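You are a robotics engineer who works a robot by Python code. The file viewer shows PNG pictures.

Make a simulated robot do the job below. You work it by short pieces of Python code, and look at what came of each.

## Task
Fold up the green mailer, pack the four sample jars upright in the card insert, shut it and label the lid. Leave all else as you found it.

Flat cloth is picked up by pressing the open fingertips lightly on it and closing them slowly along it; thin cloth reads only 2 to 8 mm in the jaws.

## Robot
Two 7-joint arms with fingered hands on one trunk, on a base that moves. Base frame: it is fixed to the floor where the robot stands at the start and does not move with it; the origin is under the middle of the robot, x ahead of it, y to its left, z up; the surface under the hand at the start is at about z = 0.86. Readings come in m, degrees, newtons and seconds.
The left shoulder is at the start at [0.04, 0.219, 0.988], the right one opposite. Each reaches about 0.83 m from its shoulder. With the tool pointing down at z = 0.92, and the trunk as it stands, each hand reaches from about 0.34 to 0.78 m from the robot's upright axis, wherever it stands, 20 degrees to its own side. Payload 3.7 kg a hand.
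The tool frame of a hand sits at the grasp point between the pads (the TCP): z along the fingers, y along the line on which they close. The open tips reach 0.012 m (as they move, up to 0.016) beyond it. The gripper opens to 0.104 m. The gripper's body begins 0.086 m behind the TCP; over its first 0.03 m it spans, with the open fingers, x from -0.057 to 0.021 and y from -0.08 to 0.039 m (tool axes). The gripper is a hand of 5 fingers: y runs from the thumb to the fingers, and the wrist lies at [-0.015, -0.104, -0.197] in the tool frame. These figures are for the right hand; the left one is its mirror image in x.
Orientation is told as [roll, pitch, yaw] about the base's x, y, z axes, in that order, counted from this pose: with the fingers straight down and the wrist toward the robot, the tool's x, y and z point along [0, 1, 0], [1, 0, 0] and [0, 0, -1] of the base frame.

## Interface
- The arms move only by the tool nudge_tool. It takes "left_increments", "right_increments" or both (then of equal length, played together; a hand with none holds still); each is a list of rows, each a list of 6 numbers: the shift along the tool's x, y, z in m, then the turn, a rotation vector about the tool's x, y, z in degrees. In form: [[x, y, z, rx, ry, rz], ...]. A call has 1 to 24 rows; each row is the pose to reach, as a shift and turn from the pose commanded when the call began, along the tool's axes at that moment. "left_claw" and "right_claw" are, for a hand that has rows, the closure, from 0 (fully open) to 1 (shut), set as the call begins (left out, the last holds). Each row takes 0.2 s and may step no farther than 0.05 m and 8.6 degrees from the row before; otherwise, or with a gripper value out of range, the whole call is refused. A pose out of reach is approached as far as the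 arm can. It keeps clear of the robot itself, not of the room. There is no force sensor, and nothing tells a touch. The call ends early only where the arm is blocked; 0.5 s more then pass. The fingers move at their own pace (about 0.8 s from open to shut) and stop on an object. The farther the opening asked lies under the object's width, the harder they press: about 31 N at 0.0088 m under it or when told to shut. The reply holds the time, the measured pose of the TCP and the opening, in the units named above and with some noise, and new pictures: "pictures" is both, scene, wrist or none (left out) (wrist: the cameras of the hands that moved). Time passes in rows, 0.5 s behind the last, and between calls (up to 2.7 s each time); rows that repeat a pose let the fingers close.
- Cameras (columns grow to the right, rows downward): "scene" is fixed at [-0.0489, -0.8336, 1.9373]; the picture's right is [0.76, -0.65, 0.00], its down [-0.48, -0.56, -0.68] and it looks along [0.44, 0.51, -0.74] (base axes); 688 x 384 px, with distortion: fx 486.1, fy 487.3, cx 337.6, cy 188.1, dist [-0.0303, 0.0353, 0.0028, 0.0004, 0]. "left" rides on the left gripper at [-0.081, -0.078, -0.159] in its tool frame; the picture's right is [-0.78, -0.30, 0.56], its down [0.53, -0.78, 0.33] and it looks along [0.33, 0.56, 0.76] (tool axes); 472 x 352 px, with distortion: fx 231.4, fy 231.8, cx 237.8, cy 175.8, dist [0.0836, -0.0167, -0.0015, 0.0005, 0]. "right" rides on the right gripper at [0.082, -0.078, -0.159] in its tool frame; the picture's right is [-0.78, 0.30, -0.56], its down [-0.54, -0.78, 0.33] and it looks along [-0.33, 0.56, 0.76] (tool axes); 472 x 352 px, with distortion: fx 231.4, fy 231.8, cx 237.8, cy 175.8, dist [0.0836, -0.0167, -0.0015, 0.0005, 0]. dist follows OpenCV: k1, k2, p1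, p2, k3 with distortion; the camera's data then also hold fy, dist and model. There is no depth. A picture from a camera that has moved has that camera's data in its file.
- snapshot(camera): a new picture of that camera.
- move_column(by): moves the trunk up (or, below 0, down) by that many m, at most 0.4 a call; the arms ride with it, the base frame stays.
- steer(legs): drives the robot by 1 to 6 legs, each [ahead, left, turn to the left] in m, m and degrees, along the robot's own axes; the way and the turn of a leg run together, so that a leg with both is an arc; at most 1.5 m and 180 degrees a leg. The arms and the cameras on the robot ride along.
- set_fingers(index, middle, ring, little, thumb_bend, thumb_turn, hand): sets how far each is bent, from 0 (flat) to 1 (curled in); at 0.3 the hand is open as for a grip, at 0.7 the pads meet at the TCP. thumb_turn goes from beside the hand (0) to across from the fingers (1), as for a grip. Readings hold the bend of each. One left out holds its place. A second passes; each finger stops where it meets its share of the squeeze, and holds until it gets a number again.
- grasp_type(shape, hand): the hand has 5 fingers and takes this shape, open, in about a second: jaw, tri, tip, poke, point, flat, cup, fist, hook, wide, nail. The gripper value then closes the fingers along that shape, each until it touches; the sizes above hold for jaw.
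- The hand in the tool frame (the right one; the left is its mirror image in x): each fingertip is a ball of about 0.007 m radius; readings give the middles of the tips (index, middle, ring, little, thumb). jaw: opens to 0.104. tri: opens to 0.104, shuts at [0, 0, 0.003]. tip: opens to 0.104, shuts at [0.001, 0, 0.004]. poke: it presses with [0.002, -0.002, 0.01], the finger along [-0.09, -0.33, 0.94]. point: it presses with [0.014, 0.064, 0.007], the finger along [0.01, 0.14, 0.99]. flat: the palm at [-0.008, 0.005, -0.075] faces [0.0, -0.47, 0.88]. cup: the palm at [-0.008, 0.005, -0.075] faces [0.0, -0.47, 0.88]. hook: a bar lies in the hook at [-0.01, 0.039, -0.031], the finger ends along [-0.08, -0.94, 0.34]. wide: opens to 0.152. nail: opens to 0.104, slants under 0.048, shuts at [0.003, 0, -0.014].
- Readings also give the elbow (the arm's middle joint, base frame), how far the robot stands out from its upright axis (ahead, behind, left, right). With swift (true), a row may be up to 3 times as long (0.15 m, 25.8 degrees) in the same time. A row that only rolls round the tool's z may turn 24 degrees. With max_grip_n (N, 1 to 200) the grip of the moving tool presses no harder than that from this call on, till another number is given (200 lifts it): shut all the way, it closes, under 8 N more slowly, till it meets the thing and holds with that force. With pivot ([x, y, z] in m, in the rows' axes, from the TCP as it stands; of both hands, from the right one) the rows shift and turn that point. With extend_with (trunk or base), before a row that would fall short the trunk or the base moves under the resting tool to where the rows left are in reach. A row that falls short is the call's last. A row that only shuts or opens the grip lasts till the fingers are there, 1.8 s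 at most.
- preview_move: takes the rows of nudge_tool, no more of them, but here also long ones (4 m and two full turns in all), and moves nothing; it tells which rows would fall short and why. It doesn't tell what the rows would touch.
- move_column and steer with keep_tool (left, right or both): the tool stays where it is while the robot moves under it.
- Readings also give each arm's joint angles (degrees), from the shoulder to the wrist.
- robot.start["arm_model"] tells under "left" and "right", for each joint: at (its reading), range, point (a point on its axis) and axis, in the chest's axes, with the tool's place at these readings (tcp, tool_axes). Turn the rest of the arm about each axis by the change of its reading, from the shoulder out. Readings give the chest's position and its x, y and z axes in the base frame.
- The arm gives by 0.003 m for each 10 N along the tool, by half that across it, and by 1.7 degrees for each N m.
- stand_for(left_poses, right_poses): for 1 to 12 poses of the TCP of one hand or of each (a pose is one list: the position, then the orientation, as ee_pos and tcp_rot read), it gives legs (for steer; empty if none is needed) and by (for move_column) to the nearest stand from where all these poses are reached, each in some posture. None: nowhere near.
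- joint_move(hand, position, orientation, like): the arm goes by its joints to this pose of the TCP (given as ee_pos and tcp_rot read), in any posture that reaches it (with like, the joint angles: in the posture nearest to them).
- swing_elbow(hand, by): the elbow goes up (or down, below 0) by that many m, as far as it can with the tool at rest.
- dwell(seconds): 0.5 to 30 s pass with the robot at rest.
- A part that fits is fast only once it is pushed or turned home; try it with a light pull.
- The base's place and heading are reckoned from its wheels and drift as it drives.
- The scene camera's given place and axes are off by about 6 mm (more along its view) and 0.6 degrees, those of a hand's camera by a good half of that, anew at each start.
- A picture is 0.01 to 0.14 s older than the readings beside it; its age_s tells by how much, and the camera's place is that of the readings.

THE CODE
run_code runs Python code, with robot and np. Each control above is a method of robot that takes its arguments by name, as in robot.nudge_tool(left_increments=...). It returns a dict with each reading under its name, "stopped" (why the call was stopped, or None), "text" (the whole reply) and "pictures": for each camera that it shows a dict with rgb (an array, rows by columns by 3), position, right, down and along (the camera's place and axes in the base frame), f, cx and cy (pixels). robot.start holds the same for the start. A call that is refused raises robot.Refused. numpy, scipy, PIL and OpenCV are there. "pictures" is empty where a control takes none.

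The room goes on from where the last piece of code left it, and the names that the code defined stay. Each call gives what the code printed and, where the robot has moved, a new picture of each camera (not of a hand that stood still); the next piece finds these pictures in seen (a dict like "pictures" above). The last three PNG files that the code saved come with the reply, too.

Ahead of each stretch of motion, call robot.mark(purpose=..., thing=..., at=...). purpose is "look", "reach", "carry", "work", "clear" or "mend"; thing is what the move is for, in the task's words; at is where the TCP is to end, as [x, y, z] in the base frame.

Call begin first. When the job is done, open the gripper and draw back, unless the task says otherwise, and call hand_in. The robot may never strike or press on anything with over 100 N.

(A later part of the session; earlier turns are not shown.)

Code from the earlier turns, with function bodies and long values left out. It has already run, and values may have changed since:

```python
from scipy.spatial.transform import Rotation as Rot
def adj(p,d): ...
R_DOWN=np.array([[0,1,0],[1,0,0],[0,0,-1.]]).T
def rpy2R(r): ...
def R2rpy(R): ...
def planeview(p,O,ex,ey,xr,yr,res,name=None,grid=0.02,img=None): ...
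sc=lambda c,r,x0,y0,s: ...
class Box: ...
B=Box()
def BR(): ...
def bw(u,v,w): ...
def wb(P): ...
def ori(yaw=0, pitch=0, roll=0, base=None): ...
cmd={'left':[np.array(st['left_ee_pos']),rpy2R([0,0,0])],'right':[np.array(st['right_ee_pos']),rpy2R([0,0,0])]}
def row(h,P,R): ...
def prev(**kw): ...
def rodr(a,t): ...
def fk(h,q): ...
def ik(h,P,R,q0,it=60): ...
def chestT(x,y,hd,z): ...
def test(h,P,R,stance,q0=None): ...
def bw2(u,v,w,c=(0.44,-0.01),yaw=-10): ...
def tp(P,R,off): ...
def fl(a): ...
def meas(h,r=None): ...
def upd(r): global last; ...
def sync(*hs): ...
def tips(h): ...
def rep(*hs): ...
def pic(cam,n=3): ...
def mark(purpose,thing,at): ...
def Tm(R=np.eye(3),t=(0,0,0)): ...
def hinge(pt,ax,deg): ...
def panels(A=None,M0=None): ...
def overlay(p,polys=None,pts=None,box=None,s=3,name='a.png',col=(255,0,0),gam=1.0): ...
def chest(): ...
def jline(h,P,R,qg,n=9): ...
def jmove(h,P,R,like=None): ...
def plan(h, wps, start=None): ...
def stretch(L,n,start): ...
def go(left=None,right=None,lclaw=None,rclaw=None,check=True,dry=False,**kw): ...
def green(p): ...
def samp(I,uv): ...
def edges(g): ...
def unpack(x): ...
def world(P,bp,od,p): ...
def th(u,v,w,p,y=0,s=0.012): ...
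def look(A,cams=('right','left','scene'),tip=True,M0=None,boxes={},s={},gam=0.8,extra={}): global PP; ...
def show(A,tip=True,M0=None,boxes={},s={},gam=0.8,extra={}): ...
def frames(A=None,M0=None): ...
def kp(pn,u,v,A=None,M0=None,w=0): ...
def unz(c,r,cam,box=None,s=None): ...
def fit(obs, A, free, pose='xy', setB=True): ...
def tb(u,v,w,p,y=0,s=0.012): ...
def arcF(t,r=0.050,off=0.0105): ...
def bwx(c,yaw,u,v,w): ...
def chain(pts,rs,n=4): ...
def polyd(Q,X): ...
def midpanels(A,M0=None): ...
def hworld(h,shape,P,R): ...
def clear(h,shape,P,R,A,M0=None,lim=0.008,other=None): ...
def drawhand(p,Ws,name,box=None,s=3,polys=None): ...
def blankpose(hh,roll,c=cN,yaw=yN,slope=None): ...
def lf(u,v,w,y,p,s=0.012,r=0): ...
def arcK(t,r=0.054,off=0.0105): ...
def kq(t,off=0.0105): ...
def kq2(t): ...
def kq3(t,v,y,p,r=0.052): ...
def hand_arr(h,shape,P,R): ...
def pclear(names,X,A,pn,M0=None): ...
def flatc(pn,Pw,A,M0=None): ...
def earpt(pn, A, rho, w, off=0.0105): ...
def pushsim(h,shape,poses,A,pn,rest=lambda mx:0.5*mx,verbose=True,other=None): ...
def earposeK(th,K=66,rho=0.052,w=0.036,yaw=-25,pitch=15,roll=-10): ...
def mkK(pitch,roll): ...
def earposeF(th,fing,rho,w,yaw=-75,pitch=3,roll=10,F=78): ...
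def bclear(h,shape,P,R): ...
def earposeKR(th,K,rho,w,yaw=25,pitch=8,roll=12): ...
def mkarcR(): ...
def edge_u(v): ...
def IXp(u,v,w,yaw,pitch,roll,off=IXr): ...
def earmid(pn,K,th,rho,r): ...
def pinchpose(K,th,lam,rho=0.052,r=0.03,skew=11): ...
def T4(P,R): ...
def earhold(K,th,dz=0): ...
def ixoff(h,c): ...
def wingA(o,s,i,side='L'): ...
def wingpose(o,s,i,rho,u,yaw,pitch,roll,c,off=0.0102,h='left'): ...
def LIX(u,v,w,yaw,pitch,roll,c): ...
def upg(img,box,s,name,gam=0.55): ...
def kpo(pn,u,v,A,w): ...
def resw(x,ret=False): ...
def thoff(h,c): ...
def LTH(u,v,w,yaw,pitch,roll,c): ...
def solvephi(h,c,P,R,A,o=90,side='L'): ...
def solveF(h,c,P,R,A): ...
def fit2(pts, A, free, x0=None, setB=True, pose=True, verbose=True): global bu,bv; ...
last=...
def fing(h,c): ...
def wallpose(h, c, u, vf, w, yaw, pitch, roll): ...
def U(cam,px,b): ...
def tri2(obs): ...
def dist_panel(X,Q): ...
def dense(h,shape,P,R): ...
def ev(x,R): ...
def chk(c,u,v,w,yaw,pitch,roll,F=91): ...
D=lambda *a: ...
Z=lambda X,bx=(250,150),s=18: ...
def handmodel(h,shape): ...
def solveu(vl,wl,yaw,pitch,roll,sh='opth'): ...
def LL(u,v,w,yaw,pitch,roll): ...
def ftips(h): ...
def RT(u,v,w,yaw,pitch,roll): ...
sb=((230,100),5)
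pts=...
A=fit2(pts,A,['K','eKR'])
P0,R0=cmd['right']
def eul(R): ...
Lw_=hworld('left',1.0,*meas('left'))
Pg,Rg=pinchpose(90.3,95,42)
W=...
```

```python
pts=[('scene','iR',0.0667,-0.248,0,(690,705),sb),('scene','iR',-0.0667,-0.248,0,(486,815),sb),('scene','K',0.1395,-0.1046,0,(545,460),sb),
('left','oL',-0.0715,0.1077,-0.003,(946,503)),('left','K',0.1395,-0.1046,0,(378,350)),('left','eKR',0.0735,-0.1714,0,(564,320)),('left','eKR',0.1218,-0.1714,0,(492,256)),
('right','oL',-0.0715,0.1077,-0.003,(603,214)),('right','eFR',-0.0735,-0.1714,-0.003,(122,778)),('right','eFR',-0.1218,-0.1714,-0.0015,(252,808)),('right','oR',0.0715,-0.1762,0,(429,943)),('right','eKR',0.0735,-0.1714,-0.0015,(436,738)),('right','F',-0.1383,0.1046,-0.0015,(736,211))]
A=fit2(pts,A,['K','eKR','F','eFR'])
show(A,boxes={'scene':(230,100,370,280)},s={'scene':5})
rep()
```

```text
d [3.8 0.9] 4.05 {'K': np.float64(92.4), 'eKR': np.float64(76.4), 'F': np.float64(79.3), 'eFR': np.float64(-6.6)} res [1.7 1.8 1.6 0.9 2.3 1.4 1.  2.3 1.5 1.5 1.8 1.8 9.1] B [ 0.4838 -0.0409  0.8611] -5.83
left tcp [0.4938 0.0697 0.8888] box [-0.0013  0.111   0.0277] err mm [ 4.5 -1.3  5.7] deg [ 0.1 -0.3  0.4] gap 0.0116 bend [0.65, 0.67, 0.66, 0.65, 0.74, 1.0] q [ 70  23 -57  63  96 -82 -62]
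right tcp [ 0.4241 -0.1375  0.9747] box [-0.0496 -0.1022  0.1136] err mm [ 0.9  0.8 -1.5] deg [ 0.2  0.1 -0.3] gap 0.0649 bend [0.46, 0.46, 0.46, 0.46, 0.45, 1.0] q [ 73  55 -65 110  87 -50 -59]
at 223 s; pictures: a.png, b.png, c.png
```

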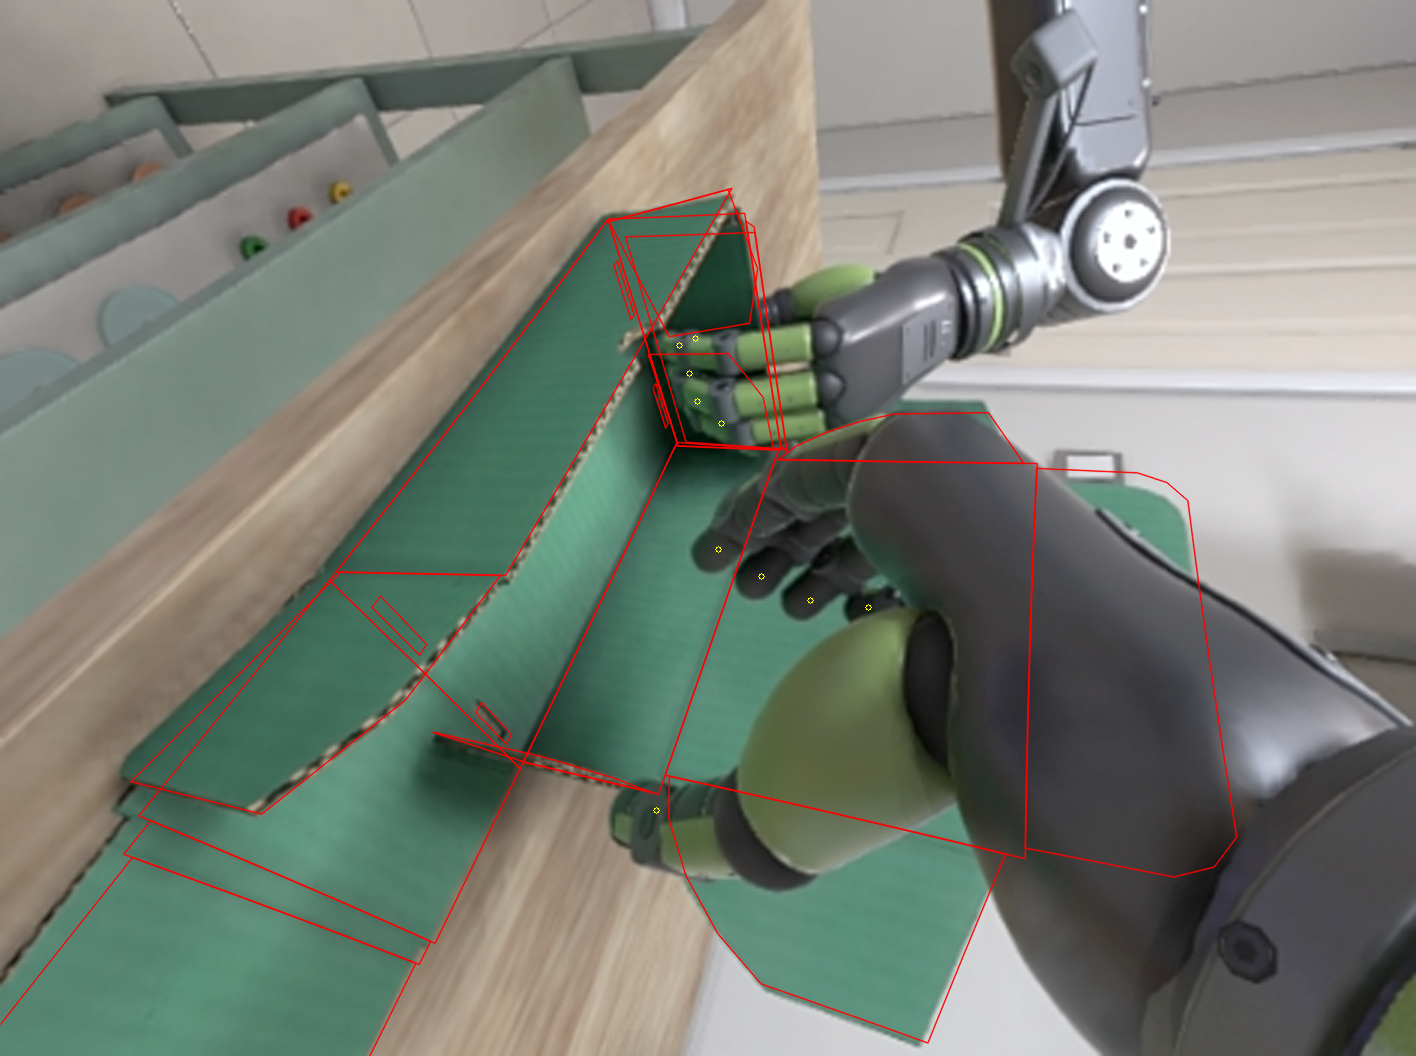

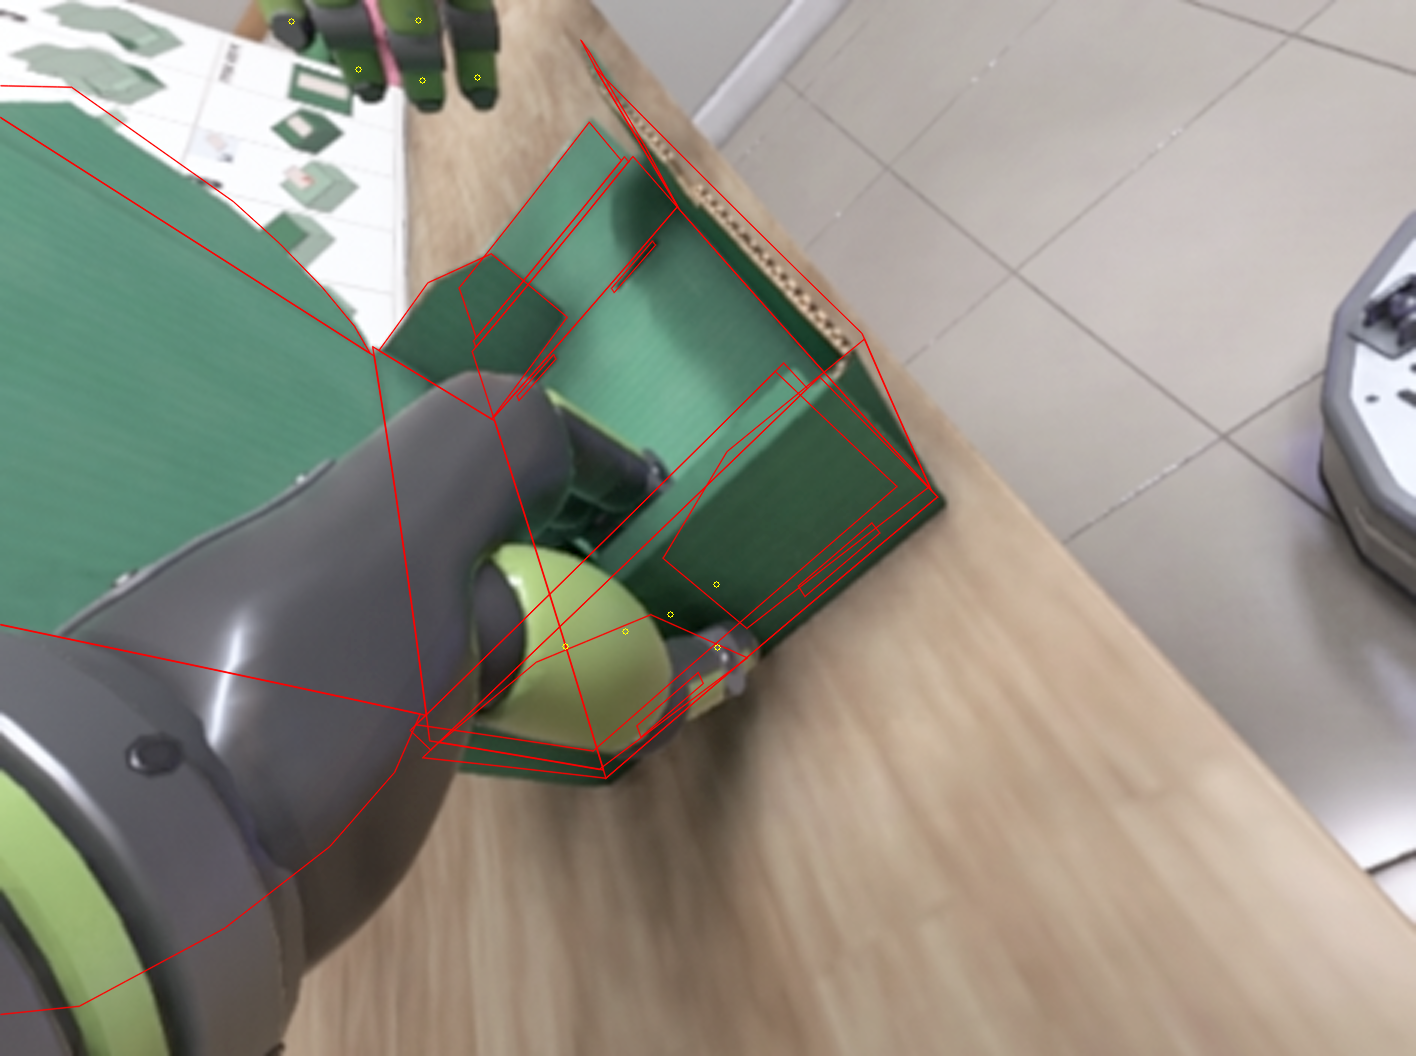

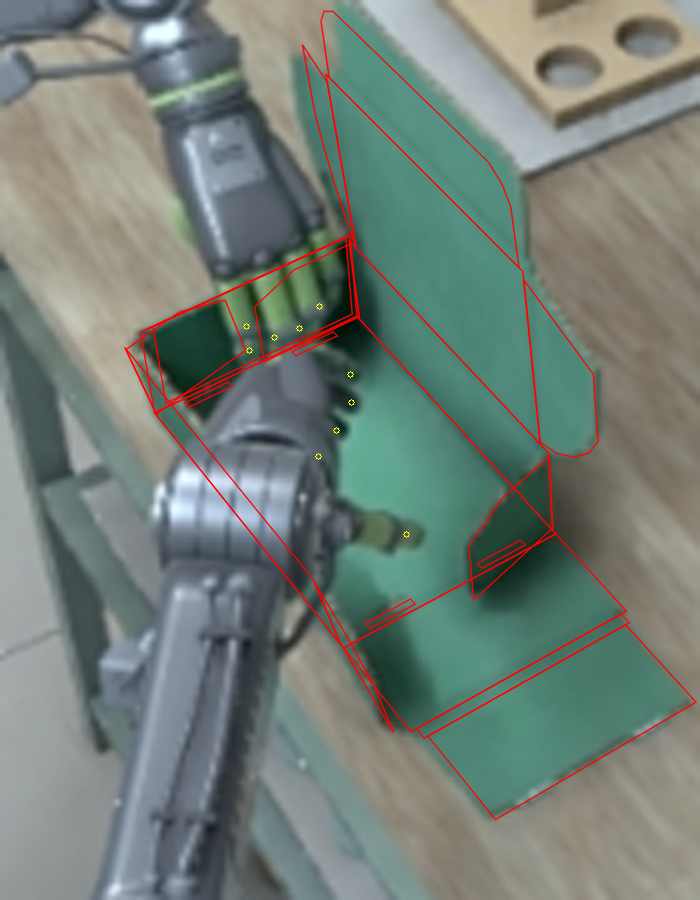

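```python
A['F']=83
Lw_=hworld('left',1.0,*meas('left'))
for th in (80,85,90):
    Pg,Rg=pinchpose(92.4,th,42,skew=11-(95-th))
    print(th,wb(Pg),eul(Rg))
    for i,(P,R) in enumerate(plan('right',[(Pg-Rg[:,2]*0.045,Rg,2),(Pg,Rg,2)])):
        print(i,np.round(wb(P),3),clear('right',0.4,P,R,A,other=Lw_,lim=0.012)[:4])
for th in (90,100):
    Pg,Rg=pinchpose(92.4,th,42); A2=dict(A,eKR=th)
    print(th,wb(Pg),eul(Rg),clear('right',1.0,Pg,Rg,A2,other=Lw_,lim=0.012)[:8])
    print(np.round([wb(Pg+Rg@t) for t in fing('right',1.0)],4))
```

```text
80 [ 0.01702891 -0.11233318  0.03006957] [ 96.  -0. -42.]
0 [-0.032 -0.109  0.089] []
1 [-0.013 -0.115  0.064] []
2 [ 0.002 -0.114  0.047] []
3 [ 0.017 -0.112  0.03 ] []
85 [ 0.01630768 -0.10785265  0.03003935] [ 96.  -0. -42.]
0 [-0.032 -0.107  0.089] []
1 [-0.014 -0.111  0.063] []
2 [ 0.001 -0.109  0.047] []
3 [ 0.016 -0.108  0.03 ] []
90 [ 0.01597936 -0.10332626  0.03002559] [ 96.  -0. -42.]
0 [-0.032 -0.105  0.089] []
1 [-0.014 -0.106  0.063] []
2 [ 0.001 -0.105  0.047] []
3 [ 0.016 -0.103  0.03 ] [(11, 'thumb11', 'eKR')]
90 [ 0.01574641 -0.10353815  0.03002559] [101.  -0. -42.] [(-5, 'thumb15', 'eKR'), (0, 'index11', 'eKR'), (2, 'middle11', 'eKR'), (4, 'ring11', 'eKR'), (5, 'little11', 'eKR')]
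[[ 0.0148 -0.0976  0.0208]
 [ 0.0276 -0.0951  0.0318]
 [ 0.0377 -0.0932  0.0458]
 [ 0.0394 -0.0928  0.0662]
 [ 0.021  -0.1096  0.0256]]
100 [ 0.01675896 -0.094083    0.03004776] [ 91.  -0. -42.] [(-5, 'thumb15', 'eKR'), (0, 'index11', 'eKR'), (2, 'middle11', 'eKR'), (4, 'ring11', 'eKR'), (5, 'little11', 'eKR')]
[[ 0.0169 -0.0881  0.0208]
 [ 0.0298 -0.0879  0.0318]
 [ 0.0401 -0.0877  0.0458]
 [ 0.0419 -0.0876  0.0663]
 [ 0.0209 -0.101   0.0256]]
at 223 s; pictures: none, as the robot has not moved
```

```python
Pg,Rg=pinchpose(92.4,86,42,skew=2)
mark('reach','back right ear of the mailer',Pg)
go(right=[(Pg-Rg[:,2]*0.045,Rg,2),(Pg,Rg,2)])
Ph,Rh=pinchpose(92.4,97,42)
go(right=[(Pg,Rg,2),(Ph,Rh,4)],rclaw=1.0)
mark('work','mailer (hold it down by the ear)',Ph-[0,0,0.007])
go(right=[(Ph-np.array([0,0,0.007]),Rh,2)])
A['eKR']=97
look(A,boxes={'scene':(230,100,370,280)},s={'scene':5})
```

```text
right tcp [ 0.4898 -0.1492  0.8902] box [ 0.017  -0.1071  0.0291] err mm [ 0.8 -0.2 -0.9] deg [ 0.  -0.  -0.1] gap 0.0649 bend [0.46, 0.46, 0.46, 0.46, 0.45, 1.0] q [ 66  45 -67  89  95 -45 -84]
right tcp [ 0.4904 -0.1396  0.8913] box [ 0.0166 -0.0975  0.0302] err mm [ 0.3 -0.6  0.2] deg [-0.2  0.4 -0.2] gap 0.0 bend [0.71, 0.71, 0.72, 0.72, 0.68, 1.0] q [ 67  44 -68  90  90 -44 -77]
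right tcp [ 0.4906 -0.1387  0.8913] box [ 0.0167 -0.0966  0.0302] err mm [0.4 0.3 7.2] deg [-0.1 -0.3 -0.1] gap 0.0 bend [0.71, 0.71, 0.72, 0.72, 0.68, 1.0] q [ 66  45 -68  91  90 -43 -78]
at 229 s; pictures: scene, right, a.png, b.png, c.png
```

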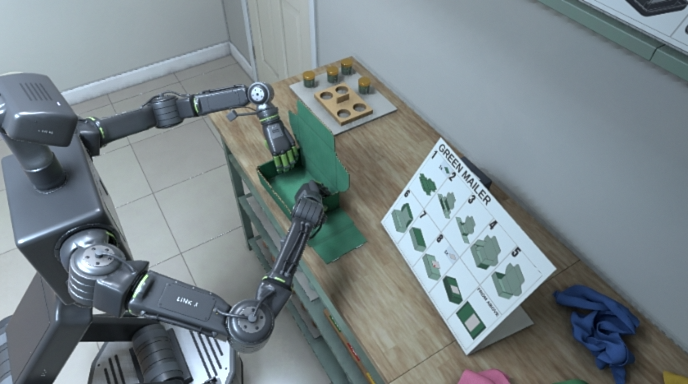

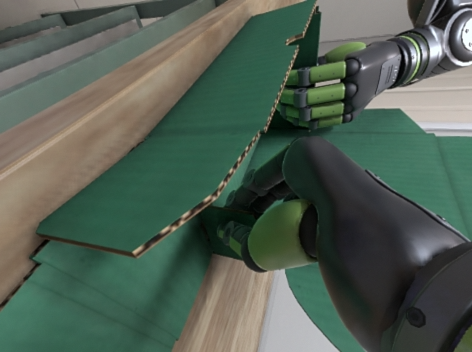

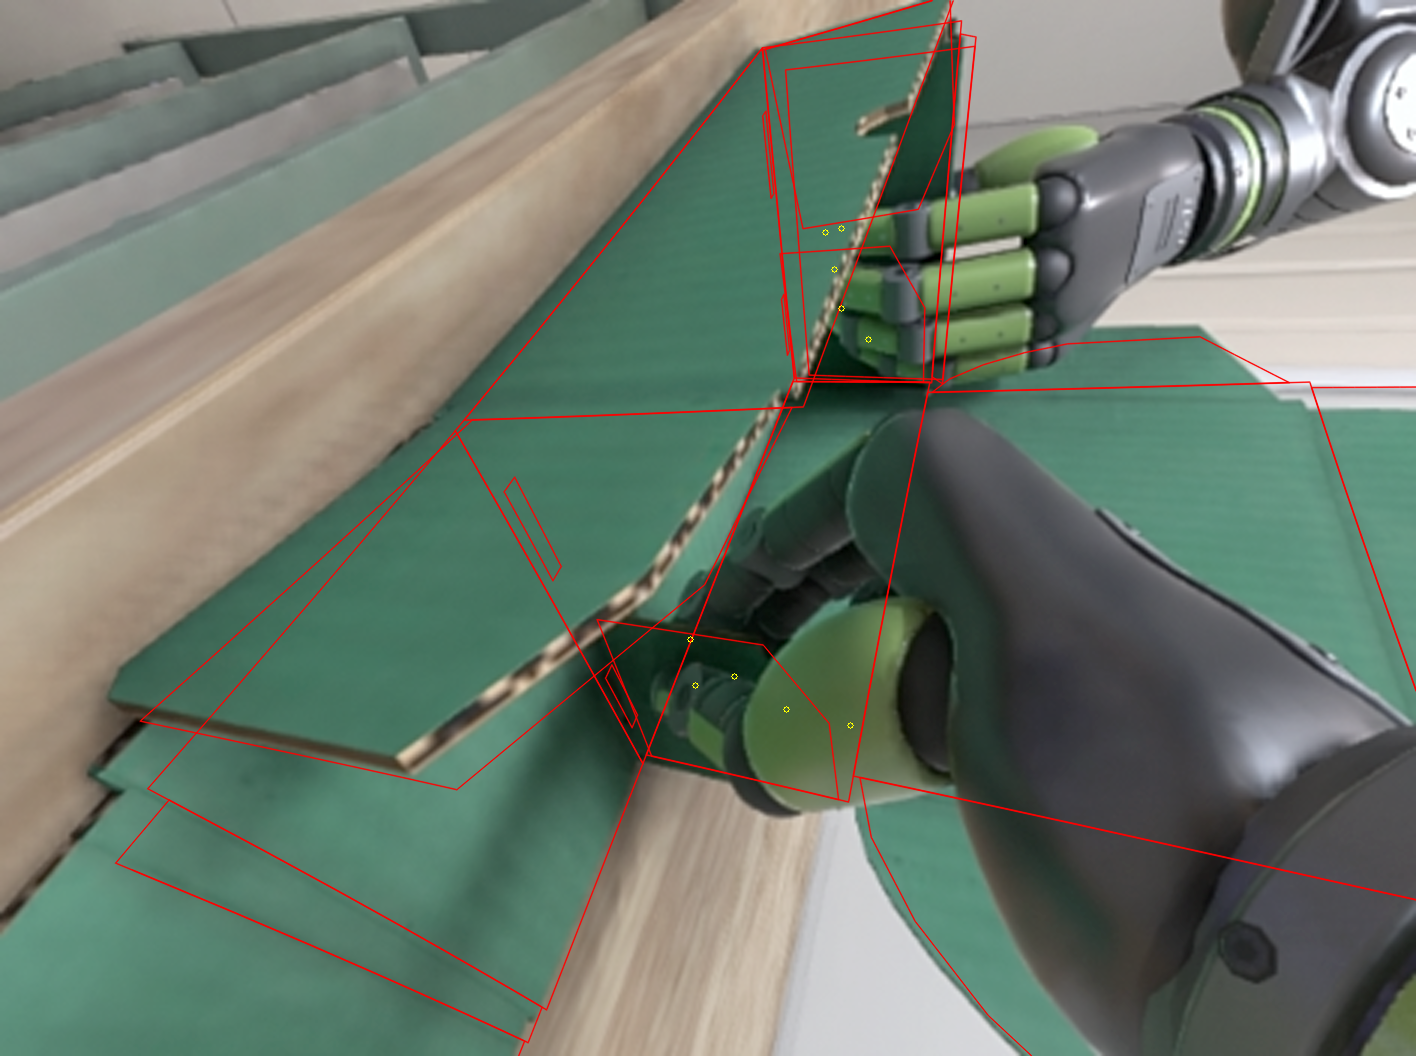

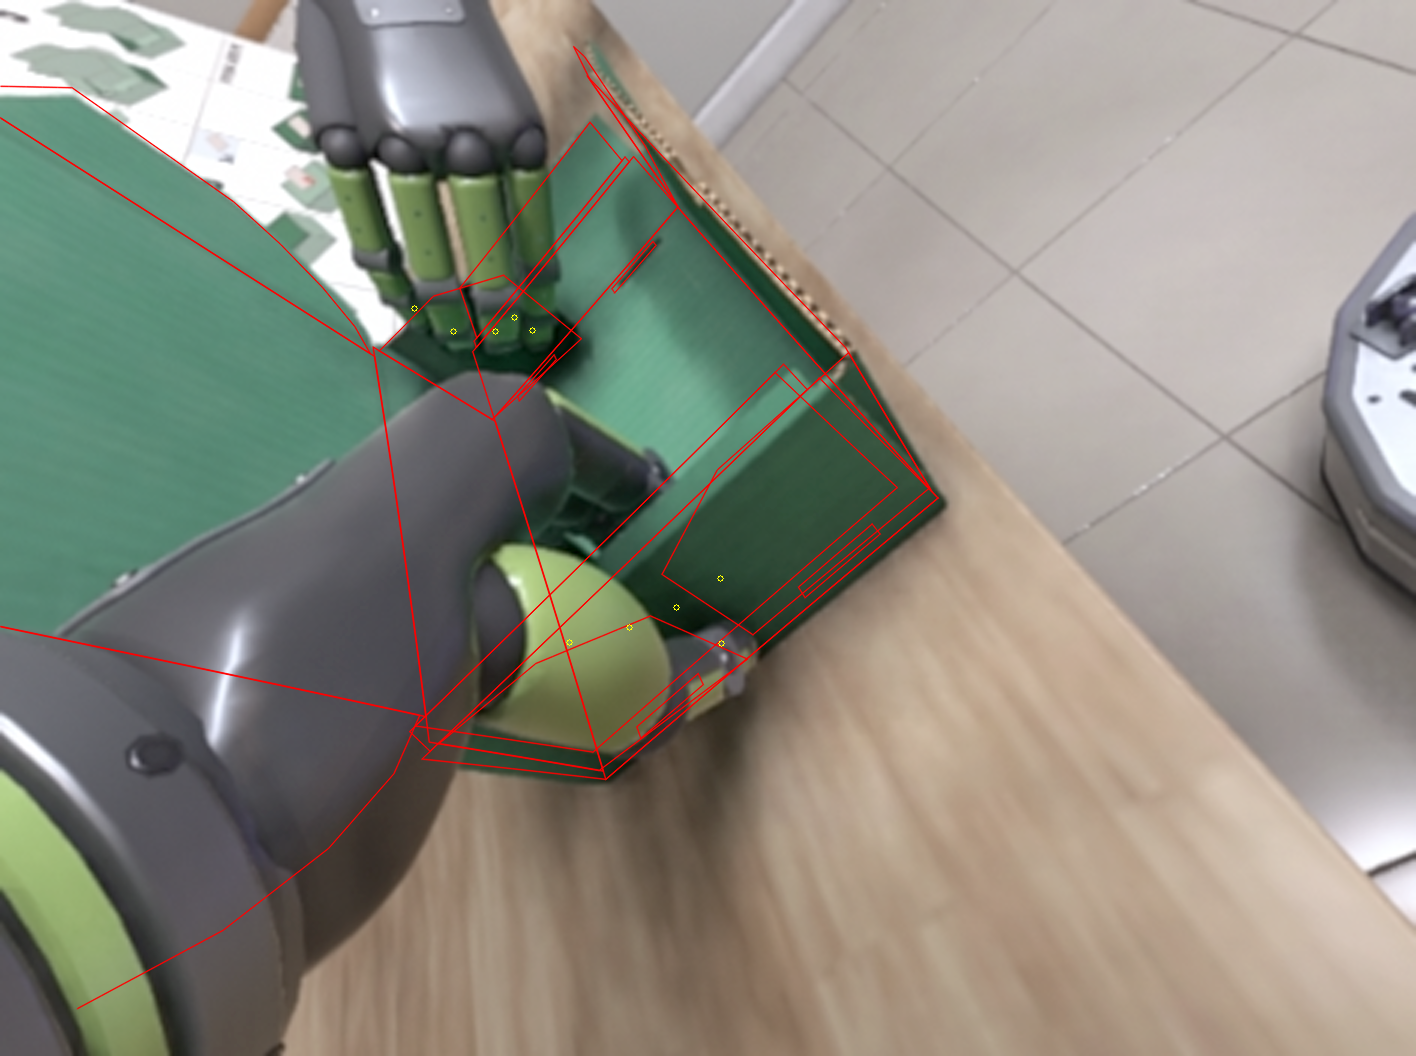

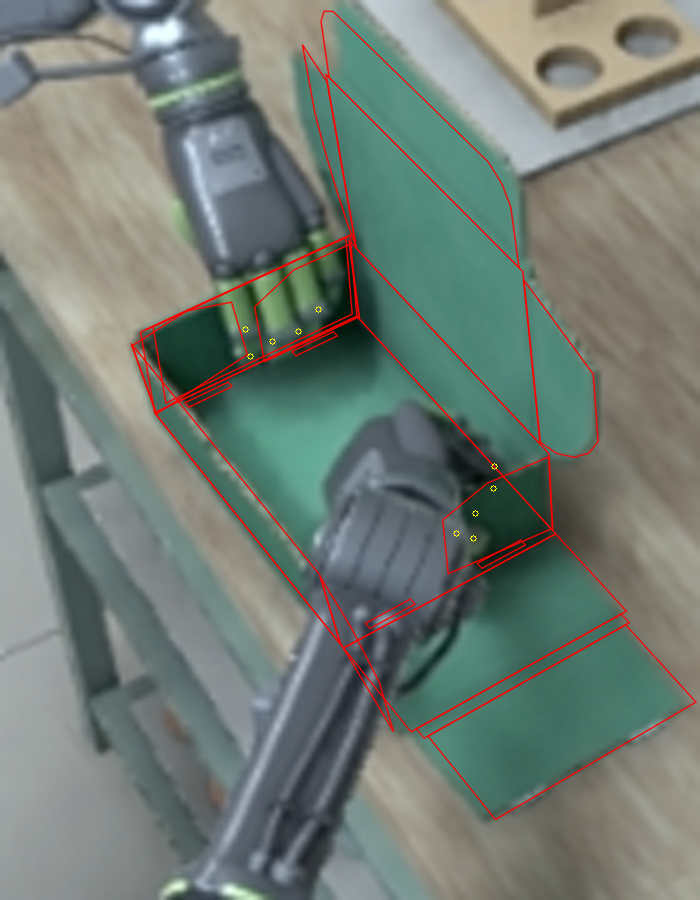

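```python
for c in (0.0,0.55,0.81,1.0):
    S=handmodel('left',c); print(c,{k:np.round(v[[0,4,8,-1]],4).tolist() for k,v in S.items() if k in('little','ring','thumb')})
print(list(S.keys()))
upg(PP['right']['rgb'],(280,0,380,140),8,'a.png',0.7)
upg(PP['left']['rgb'],(220,90,320,190),10,'b.png',0.7)
```

```text
0.0 {'thumb': [[-0.004, -0.022, -0.095, 0.016], [-0.003, -0.031, -0.07, 0.017], [-0.001, -0.046, -0.046, 0.011], [-0.0, -0.06, 0.004, 0.0072]], 'ring': [[0.029, 0.033, -0.073, 0.0105], [0.028, 0.052, -0.0358, 0.009], [0.028, 0.058, -0.014, 0.008], [0.028, 0.059, 0.002, 0.0072]], 'little': [[0.046, 0.03, -0.078, 0.0105], [0.043, 0.052, -0.0442, 0.009], [0.043, 0.058, -0.028, 0.008], [0.043, 0.059, -0.012, 0.0072]]}
0.55 {'thumb': [[-0.004, -0.022, -0.095, 0.016], [-0.003, -0.0266, -0.0689, 0.017], [-0.001, -0.035, -0.0449, 0.011], [-0.0, -0.0308, 0.0051, 0.0072]], 'ring': [[0.029, 0.033, -0.073, 0.0105], [0.028, 0.0404, -0.033, 0.009], [0.028, 0.0349, -0.0123, 0.008], [0.028, 0.0298, 0.0031, 0.0072]], 'little': [[0.046, 0.03, -0.078, 0.0105], [0.043, 0.0404, -0.0414, 0.009], [0.043, 0.0349, -0.0264, 0.008], [0.043, 0.0298, -0.0109, 0.0072]]}
0.81 {'thumb': [[-0.004, -0.022, -0.095, 0.016], [-0.003, -0.0245, -0.0684, 0.017], [-0.001, -0.0298, -0.0444, 0.011], [-0.0, -0.0171, 0.0056, 0.0072]], 'ring': [[0.029, 0.033, -0.073, 0.0105], [0.028, 0.035, -0.0318, 0.009], [0.028, 0.024, -0.0116, 0.008], [0.028, 0.0161, 0.0036, 0.0072]], 'little': [[0.046, 0.03, -0.078, 0.0105], [0.043, 0.035, -0.0402, 0.009], [0.043, 0.024, -0.0256, 0.008], [0.043, 0.0161, -0.0104, 0.0072]]}
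1.0 {'thumb': [[-0.004, -0.022, -0.095, 0.016], [-0.003, -0.023, -0.068, 0.017], [-0.001, -0.026, -0.044, 0.011], [-0.0, -0.007, 0.006, 0.0072]], 'ring': [[0.029, 0.033, -0.073, 0.0105], [0.028, 0.031, -0.0308, 0.009], [0.028, 0.016, -0.011, 0.008], [0.028, 0.006, 0.004, 0.0072]], 'little': [[0.046, 0.03, -0.078, 0.0105], [0.043, 0.031, -0.0392, 0.009], [0.043, 0.016, -0.025, 0.008], [0.043, 0.006, -0.01, 0.0072]]}
['thumb', 'index', 'middle', 'ring', 'little', 'palm', 'wrist', 'cam']
at 229 s; pictures: a.png, b.png
```

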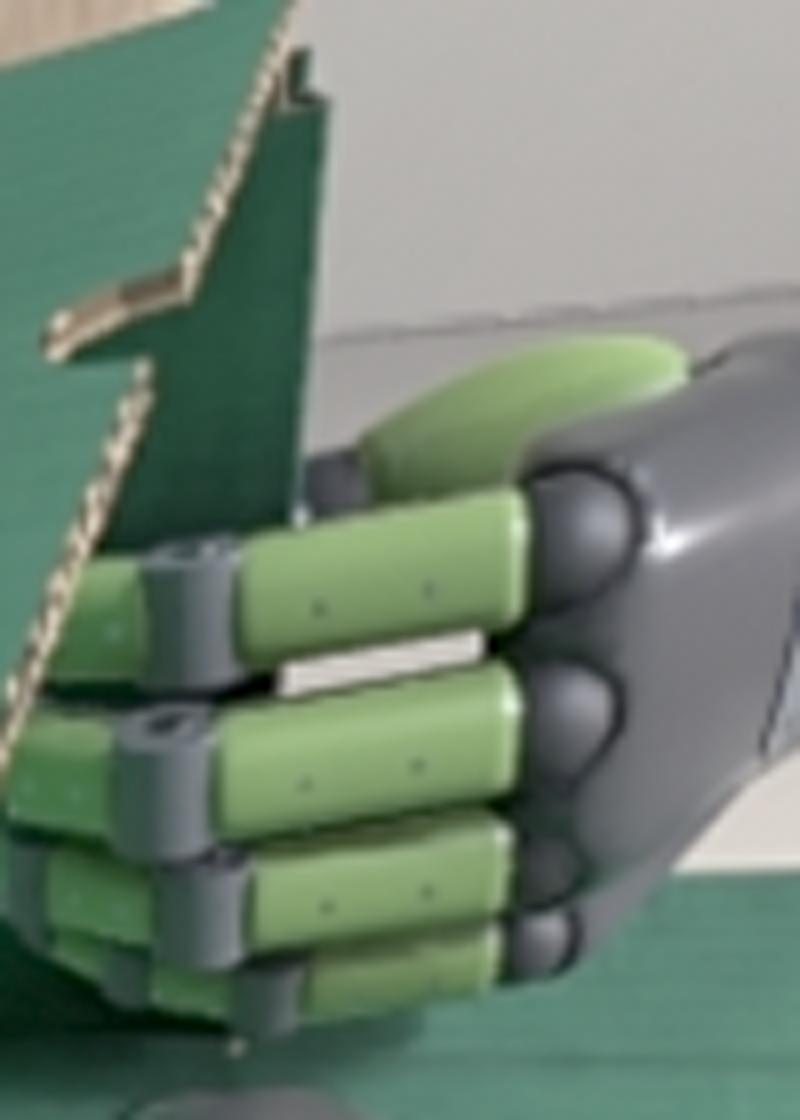

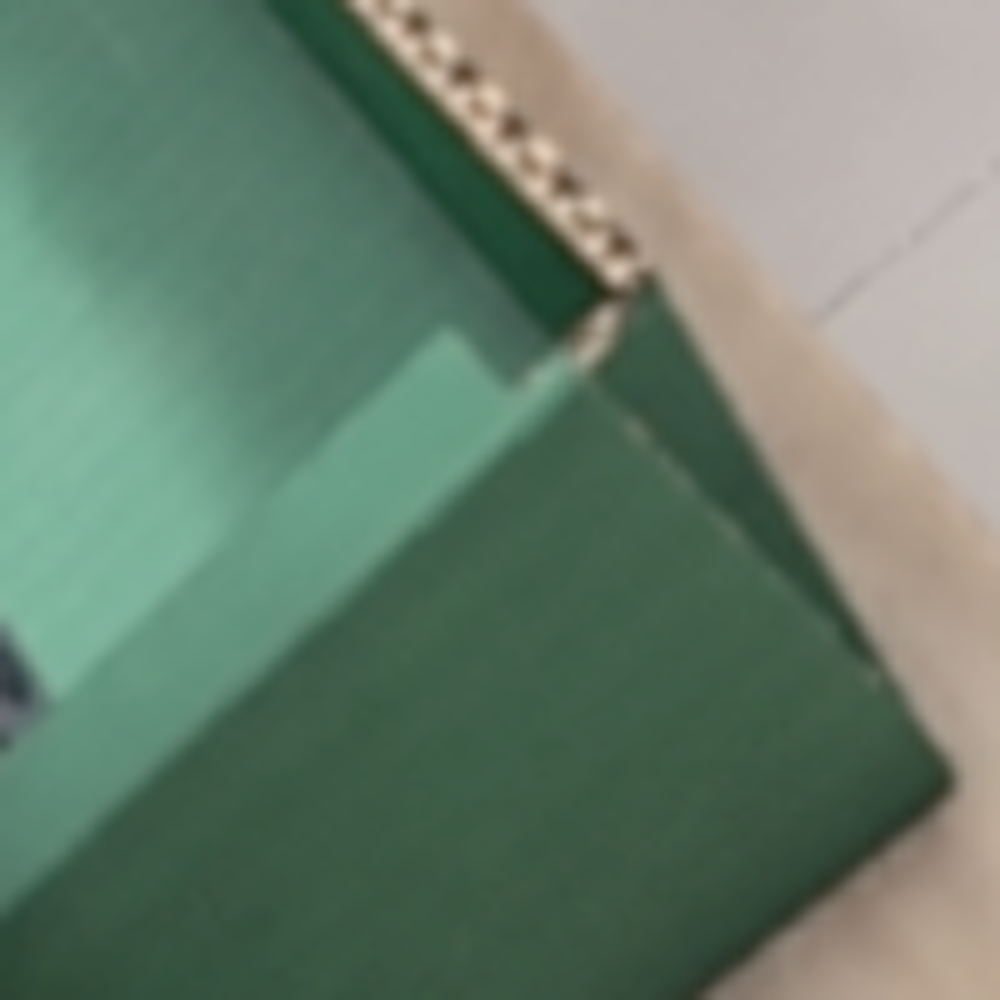

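```python
_hm4=handmodel
KN={'pip':(-0.046,0.014,-0.048),'dip':(-0.044,-0.009,-0.056),'tip':(-0.043,-0.006,-0.073),'thc':0.28}
def handmodel(h,shape):
    if shape!='knk': return _hm4(h,shape)
    S=_hm4('right','opth')
    S['thumb']=_hm4('right',KN['thc'])['thumb']
    S['little']=np.array(chain([(-0.046,0.03,-0.078),KN['pip'],KN['dip'],KN['tip']],[0.0105,0.008,0.0075,0.007]))
    if h=='left':
        for v in S.values(): v[:,0]*=-1
    return S
S=handmodel('left','knk')
def keypts(h,shape,P,R):
    W=hworld(h,shape,P,R)
    return {n:np.round(wb(W[k][i,:3]),4) for n,k,i in (('th','thumb',-1),('ix','index',-1),('mid','middle',-1),('ring','ring',-1),('rpip','ring',4),('kn','little',4),('kdip','little',8))}
def LK(u,v,w,yaw,pitch,roll):
    R=ori(yaw,pitch,roll); return tp(bw(u,v,w),R,handmodel('left','knk')['thumb'][-1,:3]),R
for yaw in (-20,-28,-36):
  for pitch in (0,6):
    for roll in (6,12):
        P,R=LK(-0.0795,0.099,0.03,yaw,pitch,roll); k=keypts('left','knk',P,R)
        dv=0.093-k['ring'][1]; dw=0.078-k['kn'][2]
        P,R=LK(-0.0795,0.099+dv,0.03+dw,yaw,pitch,roll); k=keypts('left','knk',P,R)
        print(yaw,pitch,roll,{n:v.tolist() for n,v in k.items() if n in('th','ix','ring','kn','kdip')},prev(left=[(P,R)])[:22])
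```

```text
-20 0 6 {'th': [-0.0795, 0.0899, 0.0209], 'ix': [-0.0242, 0.0634, 0.0209], 'ring': [-0.0125, 0.093, 0.0295], 'kn': [-0.0101, 0.1075, 0.078], 'kdip': [-0.0327, 0.1127, 0.0857]} every row is in reach

-20 0 12 {'th': [-0.0795, 0.0909, 0.017], 'ix': [-0.0241, 0.0645, 0.0164], 'ring': [-0.0129, 0.093, 0.0283], 'kn': [-0.0123, 0.1027, 0.078], 'kdip': [-0.0351, 0.1071, 0.0854]} every row is in reach

-20 6 6 {'th': [-0.0795, 0.0895, 0.015], 'ix': [-0.0245, 0.0632, 0.0214], 'ring': [-0.0137, 0.093, 0.03], 'kn': [-0.0161, 0.1092, 0.078], 'kdip': [-0.0393, 0.1147, 0.0833]} every row is in reach

-20 6 12 {'th': [-0.0795, 0.0903, 0.0112], 'ix': [-0.0244, 0.064, 0.017], 'ring': [-0.0143, 0.093, 0.0289], 'kn': [-0.0186, 0.1044, 0.078], 'kdip': [-0.042, 0.1091, 0.083]} every row is in reach

-28 0 6 {'th': [-0.0795, 0.0992, 0.0209], 'ix': [-0.0284, 0.0653, 0.0209], 'ring': [-0.0127, 0.093, 0.0295], 'kn': [-0.0084, 0.107, 0.078], 'kdip': [-0.03, 0.1153, 0.0857]} every row is in reach

-28 0 12 {'th': [-0.0795, 0.1001, 0.017], 'ix': [-0.0284, 0.0662, 0.0164], 'ring': [-0.0132, 0.093, 0.0283], 'kn': [-0.0113, 0.1024, 0.078], 'kdip': [-0.0333, 0.11, 0.0854]} every row is in reach

-28 6 6 {'th': [-0.0795, 0.0986, 0.015], 'ix': [-0.0287, 0.0649, 0.0214], 'ring': [-0.0138, 0.093, 0.03], 'kn': [-0.0139, 0.1093, 0.078], 'kdip': [-0.0362, 0.1179, 0.0833]} every row is in reach

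-28 6 12 {'th': [-0.0795, 0.0994, 0.0112], 'ix': [-0.0286, 0.0656, 0.017], 'ring': [-0.0146, 0.093, 0.0289], 'kn': [-0.0172, 0.1048, 0.078], 'kdip': [-0.0398, 0.1128, 0.083]} every row is in reach

-36 0 6 {'th': [-0.0795, 0.1085, 0.0209], 'ix': [-0.0336, 0.0678, 0.0209], 'ring': [-0.0143, 0.093, 0.0295], 'kn': [-0.008, 0.1063, 0.078], 'kdip': [-0.0282, 0.1175, 0.0857]} every row is in reach

-36 0 12 {'th': [-0.0795, 0.1093, 0.017], 'ix': [-0.0336, 0.0686, 0.0164], 'ring': [-0.0149, 0.093, 0.0283], 'kn': [-0.0116, 0.1021, 0.078], 'kdip': [-0.0323, 0.1127, 0.0854]} every row is in reach

-36 6 6 {'th': [-0.0795, 0.1077, 0.015], 'ix': [-0.0339, 0.0672, 0.0214], 'ring': [-0.0153, 0.093, 0.03], 'kn': [-0.0131, 0.1092, 0.078], 'kdip': [-0.0339, 0.1208, 0.0833]} every row is in reach

-36 6 12 {'th': [-0.0795, 0.1084, 0.0112], 'ix': [-0.0338, 0.0679, 0.017], 'ring': [-0.0161, 0.093, 0.0289], 'kn': [-0.017, 0.1051, 0.078], 'kdip': [-0.0383, 0.1161, 0.083]} every row is in reach
at 229 s; pictures: scene
```

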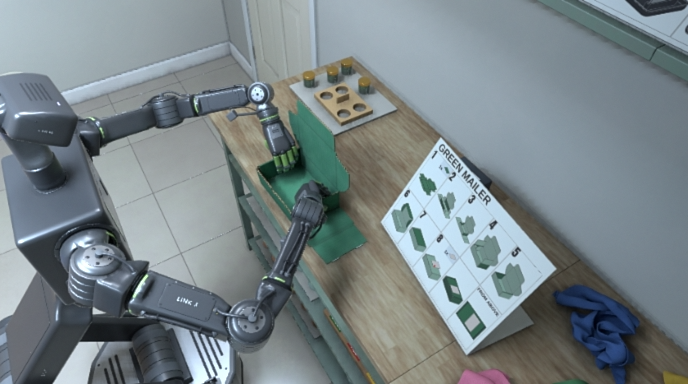

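```python
Rw_=hworld('right',1.0,*meas('right'))
print(wb(cmd['left'][0]),eul(cmd['left'][1]))
c=0.3
W=[RT(-0.009,0.111,0.036,-97,4,2),RT(-0.018,0.105,0.066,-84,7,4),RT(-0.038,0.09,0.084,-62,11,7),LTH(-0.099,0.094,0.068,-42,15,10,c),LTH(-0.095,0.075,0.056,-30,18,12,c)]
Ao=dict(A,sL=45,iL=70,F=83)
for i,(P,R) in enumerate(plan('left',W)):
    k=keypts('left',c,P,R)
    print(i,np.round(wb(P),3),eul(R),'th',k['th'],solvephi('left',c,P,R,Ao),[x for x in clear('left',c,P,R,Ao,other=Rw_,lim=0.008) if x[2] not in('iL',)][:4])
P,R=W[-1]; print(solvephi('left','knk',P,R,Ao),keypts('left','knk',P,R))
go(left=W,dry=True);
```

```text
[-0.00579111  0.11233632  0.022     ] [-99.3   3.    2. ]
0 [-0.009  0.111  0.036] [-97.   4.   2.] th [-0.0035  0.1543  0.0283] (152, 'index11', array([-0.02 ,  0.048, -0.01 ])) []
1 [-0.013  0.108  0.051] [-90.5   5.4   3.1] th [-0.0129  0.1515  0.0422] (136, 'index11', array([-0.02 ,  0.041, -0.01 ])) []
2 [-0.018  0.105  0.066] [-84.   7.   4.] th [-0.0222  0.148   0.0561] (115, 'middle11', array([-0.002,  0.038, -0.01 ])) []
3 [-0.023  0.101  0.07 ] [-78.5   7.9   4.9] th [-0.0312  0.1435  0.0599] (107, 'middle11', array([-0.003,  0.04 , -0.01 ])) []
4 [-0.028  0.097  0.075] [-73.    8.9   5.7] th [-0.0401  0.1386  0.0637] (100, 'index11', array([-0.02 ,  0.047, -0.01 ])) []
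5 [-0.033  0.094  0.08 ] [-67.5   9.9   6.4] th [-0.0488  0.1334  0.0674] (94, 'index11', array([-0.021,  0.05 , -0.01 ])) []
6 [-0.038  0.09   0.084] [-62.  11.   7.] th [-0.0574  0.1277  0.0711] (88, 'index11', array([-0.022,  0.054, -0.009])) []
7 [-0.048  0.082  0.084] [-55.3  12.2   8.2] th [-0.0717  0.1169  0.0701] (88, 'index11', array([-0.028,  0.06 , -0.01 ])) [(-1, 'thumb15', 'oL'), (0, 'thumb15', 'sL'), (3, 'thumb15', 'eFL'), (7, 'thumb15', 'F')]
8 [-0.058  0.074  0.084] [-48.7  13.6   9.2] th [-0.0856  0.1057  0.0691] (87, 'index11', array([-0.034,  0.066, -0.009])) [(-3, 'thumb15', 'F'), (-1, 'thumb15', 'eFL'), (6, 'thumb15', 'oL')]
9 [-0.069  0.066  0.084] [-42.  15.  10.] th [-0.099  0.094  0.068] (85, 'index11', array([-0.04 ,  0.071, -0.007])) []
10 [-0.065  0.06   0.079] [-36.   16.4  11.1] th [-0.0972  0.0846  0.062 ] (87, 'middle11', array([-0.023,  0.059, -0.009])) [(8, 'thumb15', 'F')]
11 [-0.06   0.054  0.074] [-30.  18.  12.] th [-0.095  0.075  0.056] (91, 'middle11', array([-0.018,  0.059, -0.01 ])) [(6, 'thumb15', 'F')]
(100, 'index11', array([-0.048,  0.06 , -0.01 ])) {'th': array([-0.0959,  0.0755,  0.0557]), 'ix': array([-0.0484,  0.0413,  0.074 ]), 'mid': array([-0.0406,  0.0565,  0.0769]), 'ring': array([-0.0356,  0.0693,  0.0855]), 'rpip': array([-0.0317,  0.0603,  0.1214]), 'kn': array([-0.0464,  0.0863,  0.132 ]), 'kdip': array([-0.0692,  0.0952,  0.1319])}
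12 rows every row is in reach
left fingertips at the last pose, as now bent (base frame): [[0.44, 0.004, 0.937], [0.447, 0.018, 0.942], [0.455, 0.031, 0.948], [0.46, 0.043, 0.961], [0.426, 0.02, 0.935]]
at 229 s; pictures: scene
```

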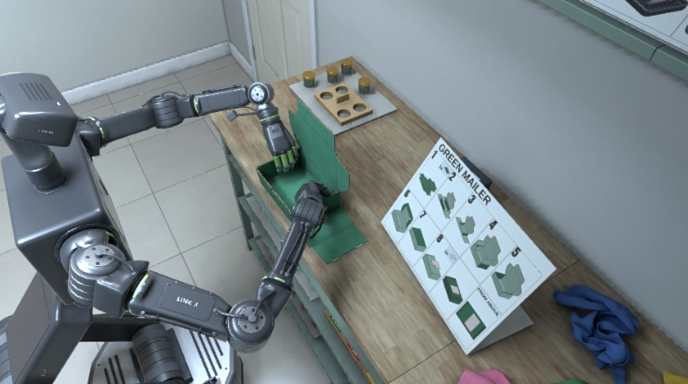

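```python
W=[RT(-0.009,0.111,0.036,-97,4,2),RT(-0.020,0.106,0.066,-84,7,4),LTH(-0.072,0.137,0.072,-62,11,7,c),LTH(-0.101,0.118,0.069,-47,14,9,c),LTH(-0.104,0.098,0.062,-39,15,10,c),LTH(-0.095,0.082,0.054,-31,16,12,c)]
Ao=dict(A,sL=45,iL=70,F=82,oL=87)
for i,(P,R) in enumerate(plan('left',W)):
    k=keypts('left',c,P,R)
    print(i,np.round(wb(P),3),eul(R),'th',k['th'],solvephi('left',c,P,R,Ao)[:2],[x for x in clear('left',c,P,R,Ao,other=Rw_,lim=0.01) if x[2] not in('iL',)][:4])
P,R=W[-1]; print(solvephi('left','knk',P,R,Ao),keypts('left','knk',P,R))
go(left=W,dry=True);
```

```text
0 [-0.009  0.111  0.036] [-97.   4.   2.] th [-0.0035  0.1543  0.0283] (152, 'index11') []
1 [-0.014  0.109  0.051] [-90.5   5.4   3.1] th [-0.0139  0.152   0.0422] (136, 'index11') []
2 [-0.02   0.106  0.066] [-84.   7.   4.] th [-0.0242  0.149   0.0561] (116, 'middle11') []
3 [-0.028  0.104  0.071] [-78.5   7.9   4.9] th [-0.0363  0.1466  0.0601] (108, 'middle11') []
4 [-0.036  0.103  0.075] [-73.    8.9   5.7] th [-0.0484  0.1438  0.0641] (101, 'index11') []
5 [-0.044  0.101  0.08 ] [-67.5   9.9   6.4] th [-0.0603  0.1406  0.0681] (94, 'index11') []
6 [-0.053  0.099  0.085] [-62.  11.   7.] th [-0.072  0.137  0.072] (87, 'index11') []
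7 [-0.059  0.095  0.085] [-57.   11.9   7.8] th [-0.0819  0.1309  0.071 ] (87, 'index11') []
8 [-0.066  0.091  0.084] [-52.   12.9   8.4] th [-0.0916  0.1246  0.07  ] (86, 'index11') []
9 [-0.073  0.087  0.084] [-47.  14.   9.] th [-0.101  0.118  0.069] (86, 'index11') []
10 [-0.073  0.079  0.081] [-43.   14.5   9.5] th [-0.1026  0.1081  0.0655] (89, 'index11') []
11 [-0.072  0.071  0.078] [-39.  15.  10.] th [-0.104  0.098  0.062] (92, 'index11') []
12 [-0.066  0.066  0.074] [-35.   15.5  11. ] th [-0.0996  0.0901  0.058 ] (95, 'index11') [(10, 'thumb15', 'F')]
13 [-0.06  0.06  0.07] [-31.  16.  12.] th [-0.095  0.082  0.054] (96, 'index11') [(6, 'thumb15', 'F')]
(106, 'middle11', array([-0.04 ,  0.038, -0.01 ])) {'th': array([-0.0959,  0.0825,  0.0537]), 'ix': array([-0.0485,  0.0471,  0.07  ]), 'mid': array([-0.0403,  0.0622,  0.073 ]), 'ring': array([-0.0348,  0.0748,  0.0816]), 'rpip': array([-0.03  ,  0.0651,  0.1172]), 'kn': array([-0.044 ,  0.0911,  0.1287]), 'kdip': array([-0.0666,  0.1004,  0.1294])}
14 rows every row is in reach
left fingertips at the last pose, as now bent (base frame): [[0.44, 0.01, 0.933], [0.448, 0.024, 0.938], [0.456, 0.037, 0.944], [0.462, 0.048, 0.958], [0.427, 0.026, 0.931]]
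at 229 s; pictures: scene
```

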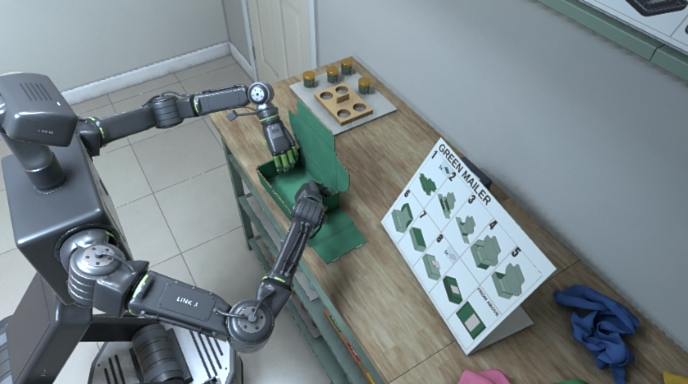

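```python
mark('mend','left inner wall and front wall of the mailer',W[-1][0])
go(left=W,lclaw=c,max_grip_n=200)
r=upd(robot.set_fingers(index=0.63,middle=0.63,ring=0.63,little=1.0,hand='left'))
rep('left'); print(ftips('left'))
A.update(sL=45,iL=70,F=83)
look(A,boxes={'scene':(230,100,370,280)},s={'scene':5})
```

```text
left tcp [0.4308 0.0236 0.9335] box [-0.0593  0.0588  0.0724] err mm [ 1.  -1.2  1.9] deg [-0.2 -0.3  0.2] gap 0.0729 bend [0.42, 0.42, 0.42, 0.43, 0.42, 0.99] q [ 63  25 -65 117  24 -86  46]
left tcp [0.4305 0.0238 0.9335] box [-0.0596  0.0589  0.0724] err mm [ 0.6 -1.   1.9] deg [-0.2 -0.3  0.1] gap 0.0465 bend [0.63, 0.63, 0.63, 0.74, 0.46, 0.99] q [ 63  26 -65 117  24 -86  46]
[[-0.007   0.0194  0.0027]
 [ 0.0102  0.0177  0.0027]
 [ 0.0259  0.0192 -0.0021]
 [ 0.0359  0.0002 -0.0162]
 [-0.0011 -0.0416  0.002 ]]
at 234 s; pictures: scene, left, a.png, b.png, c.png
```

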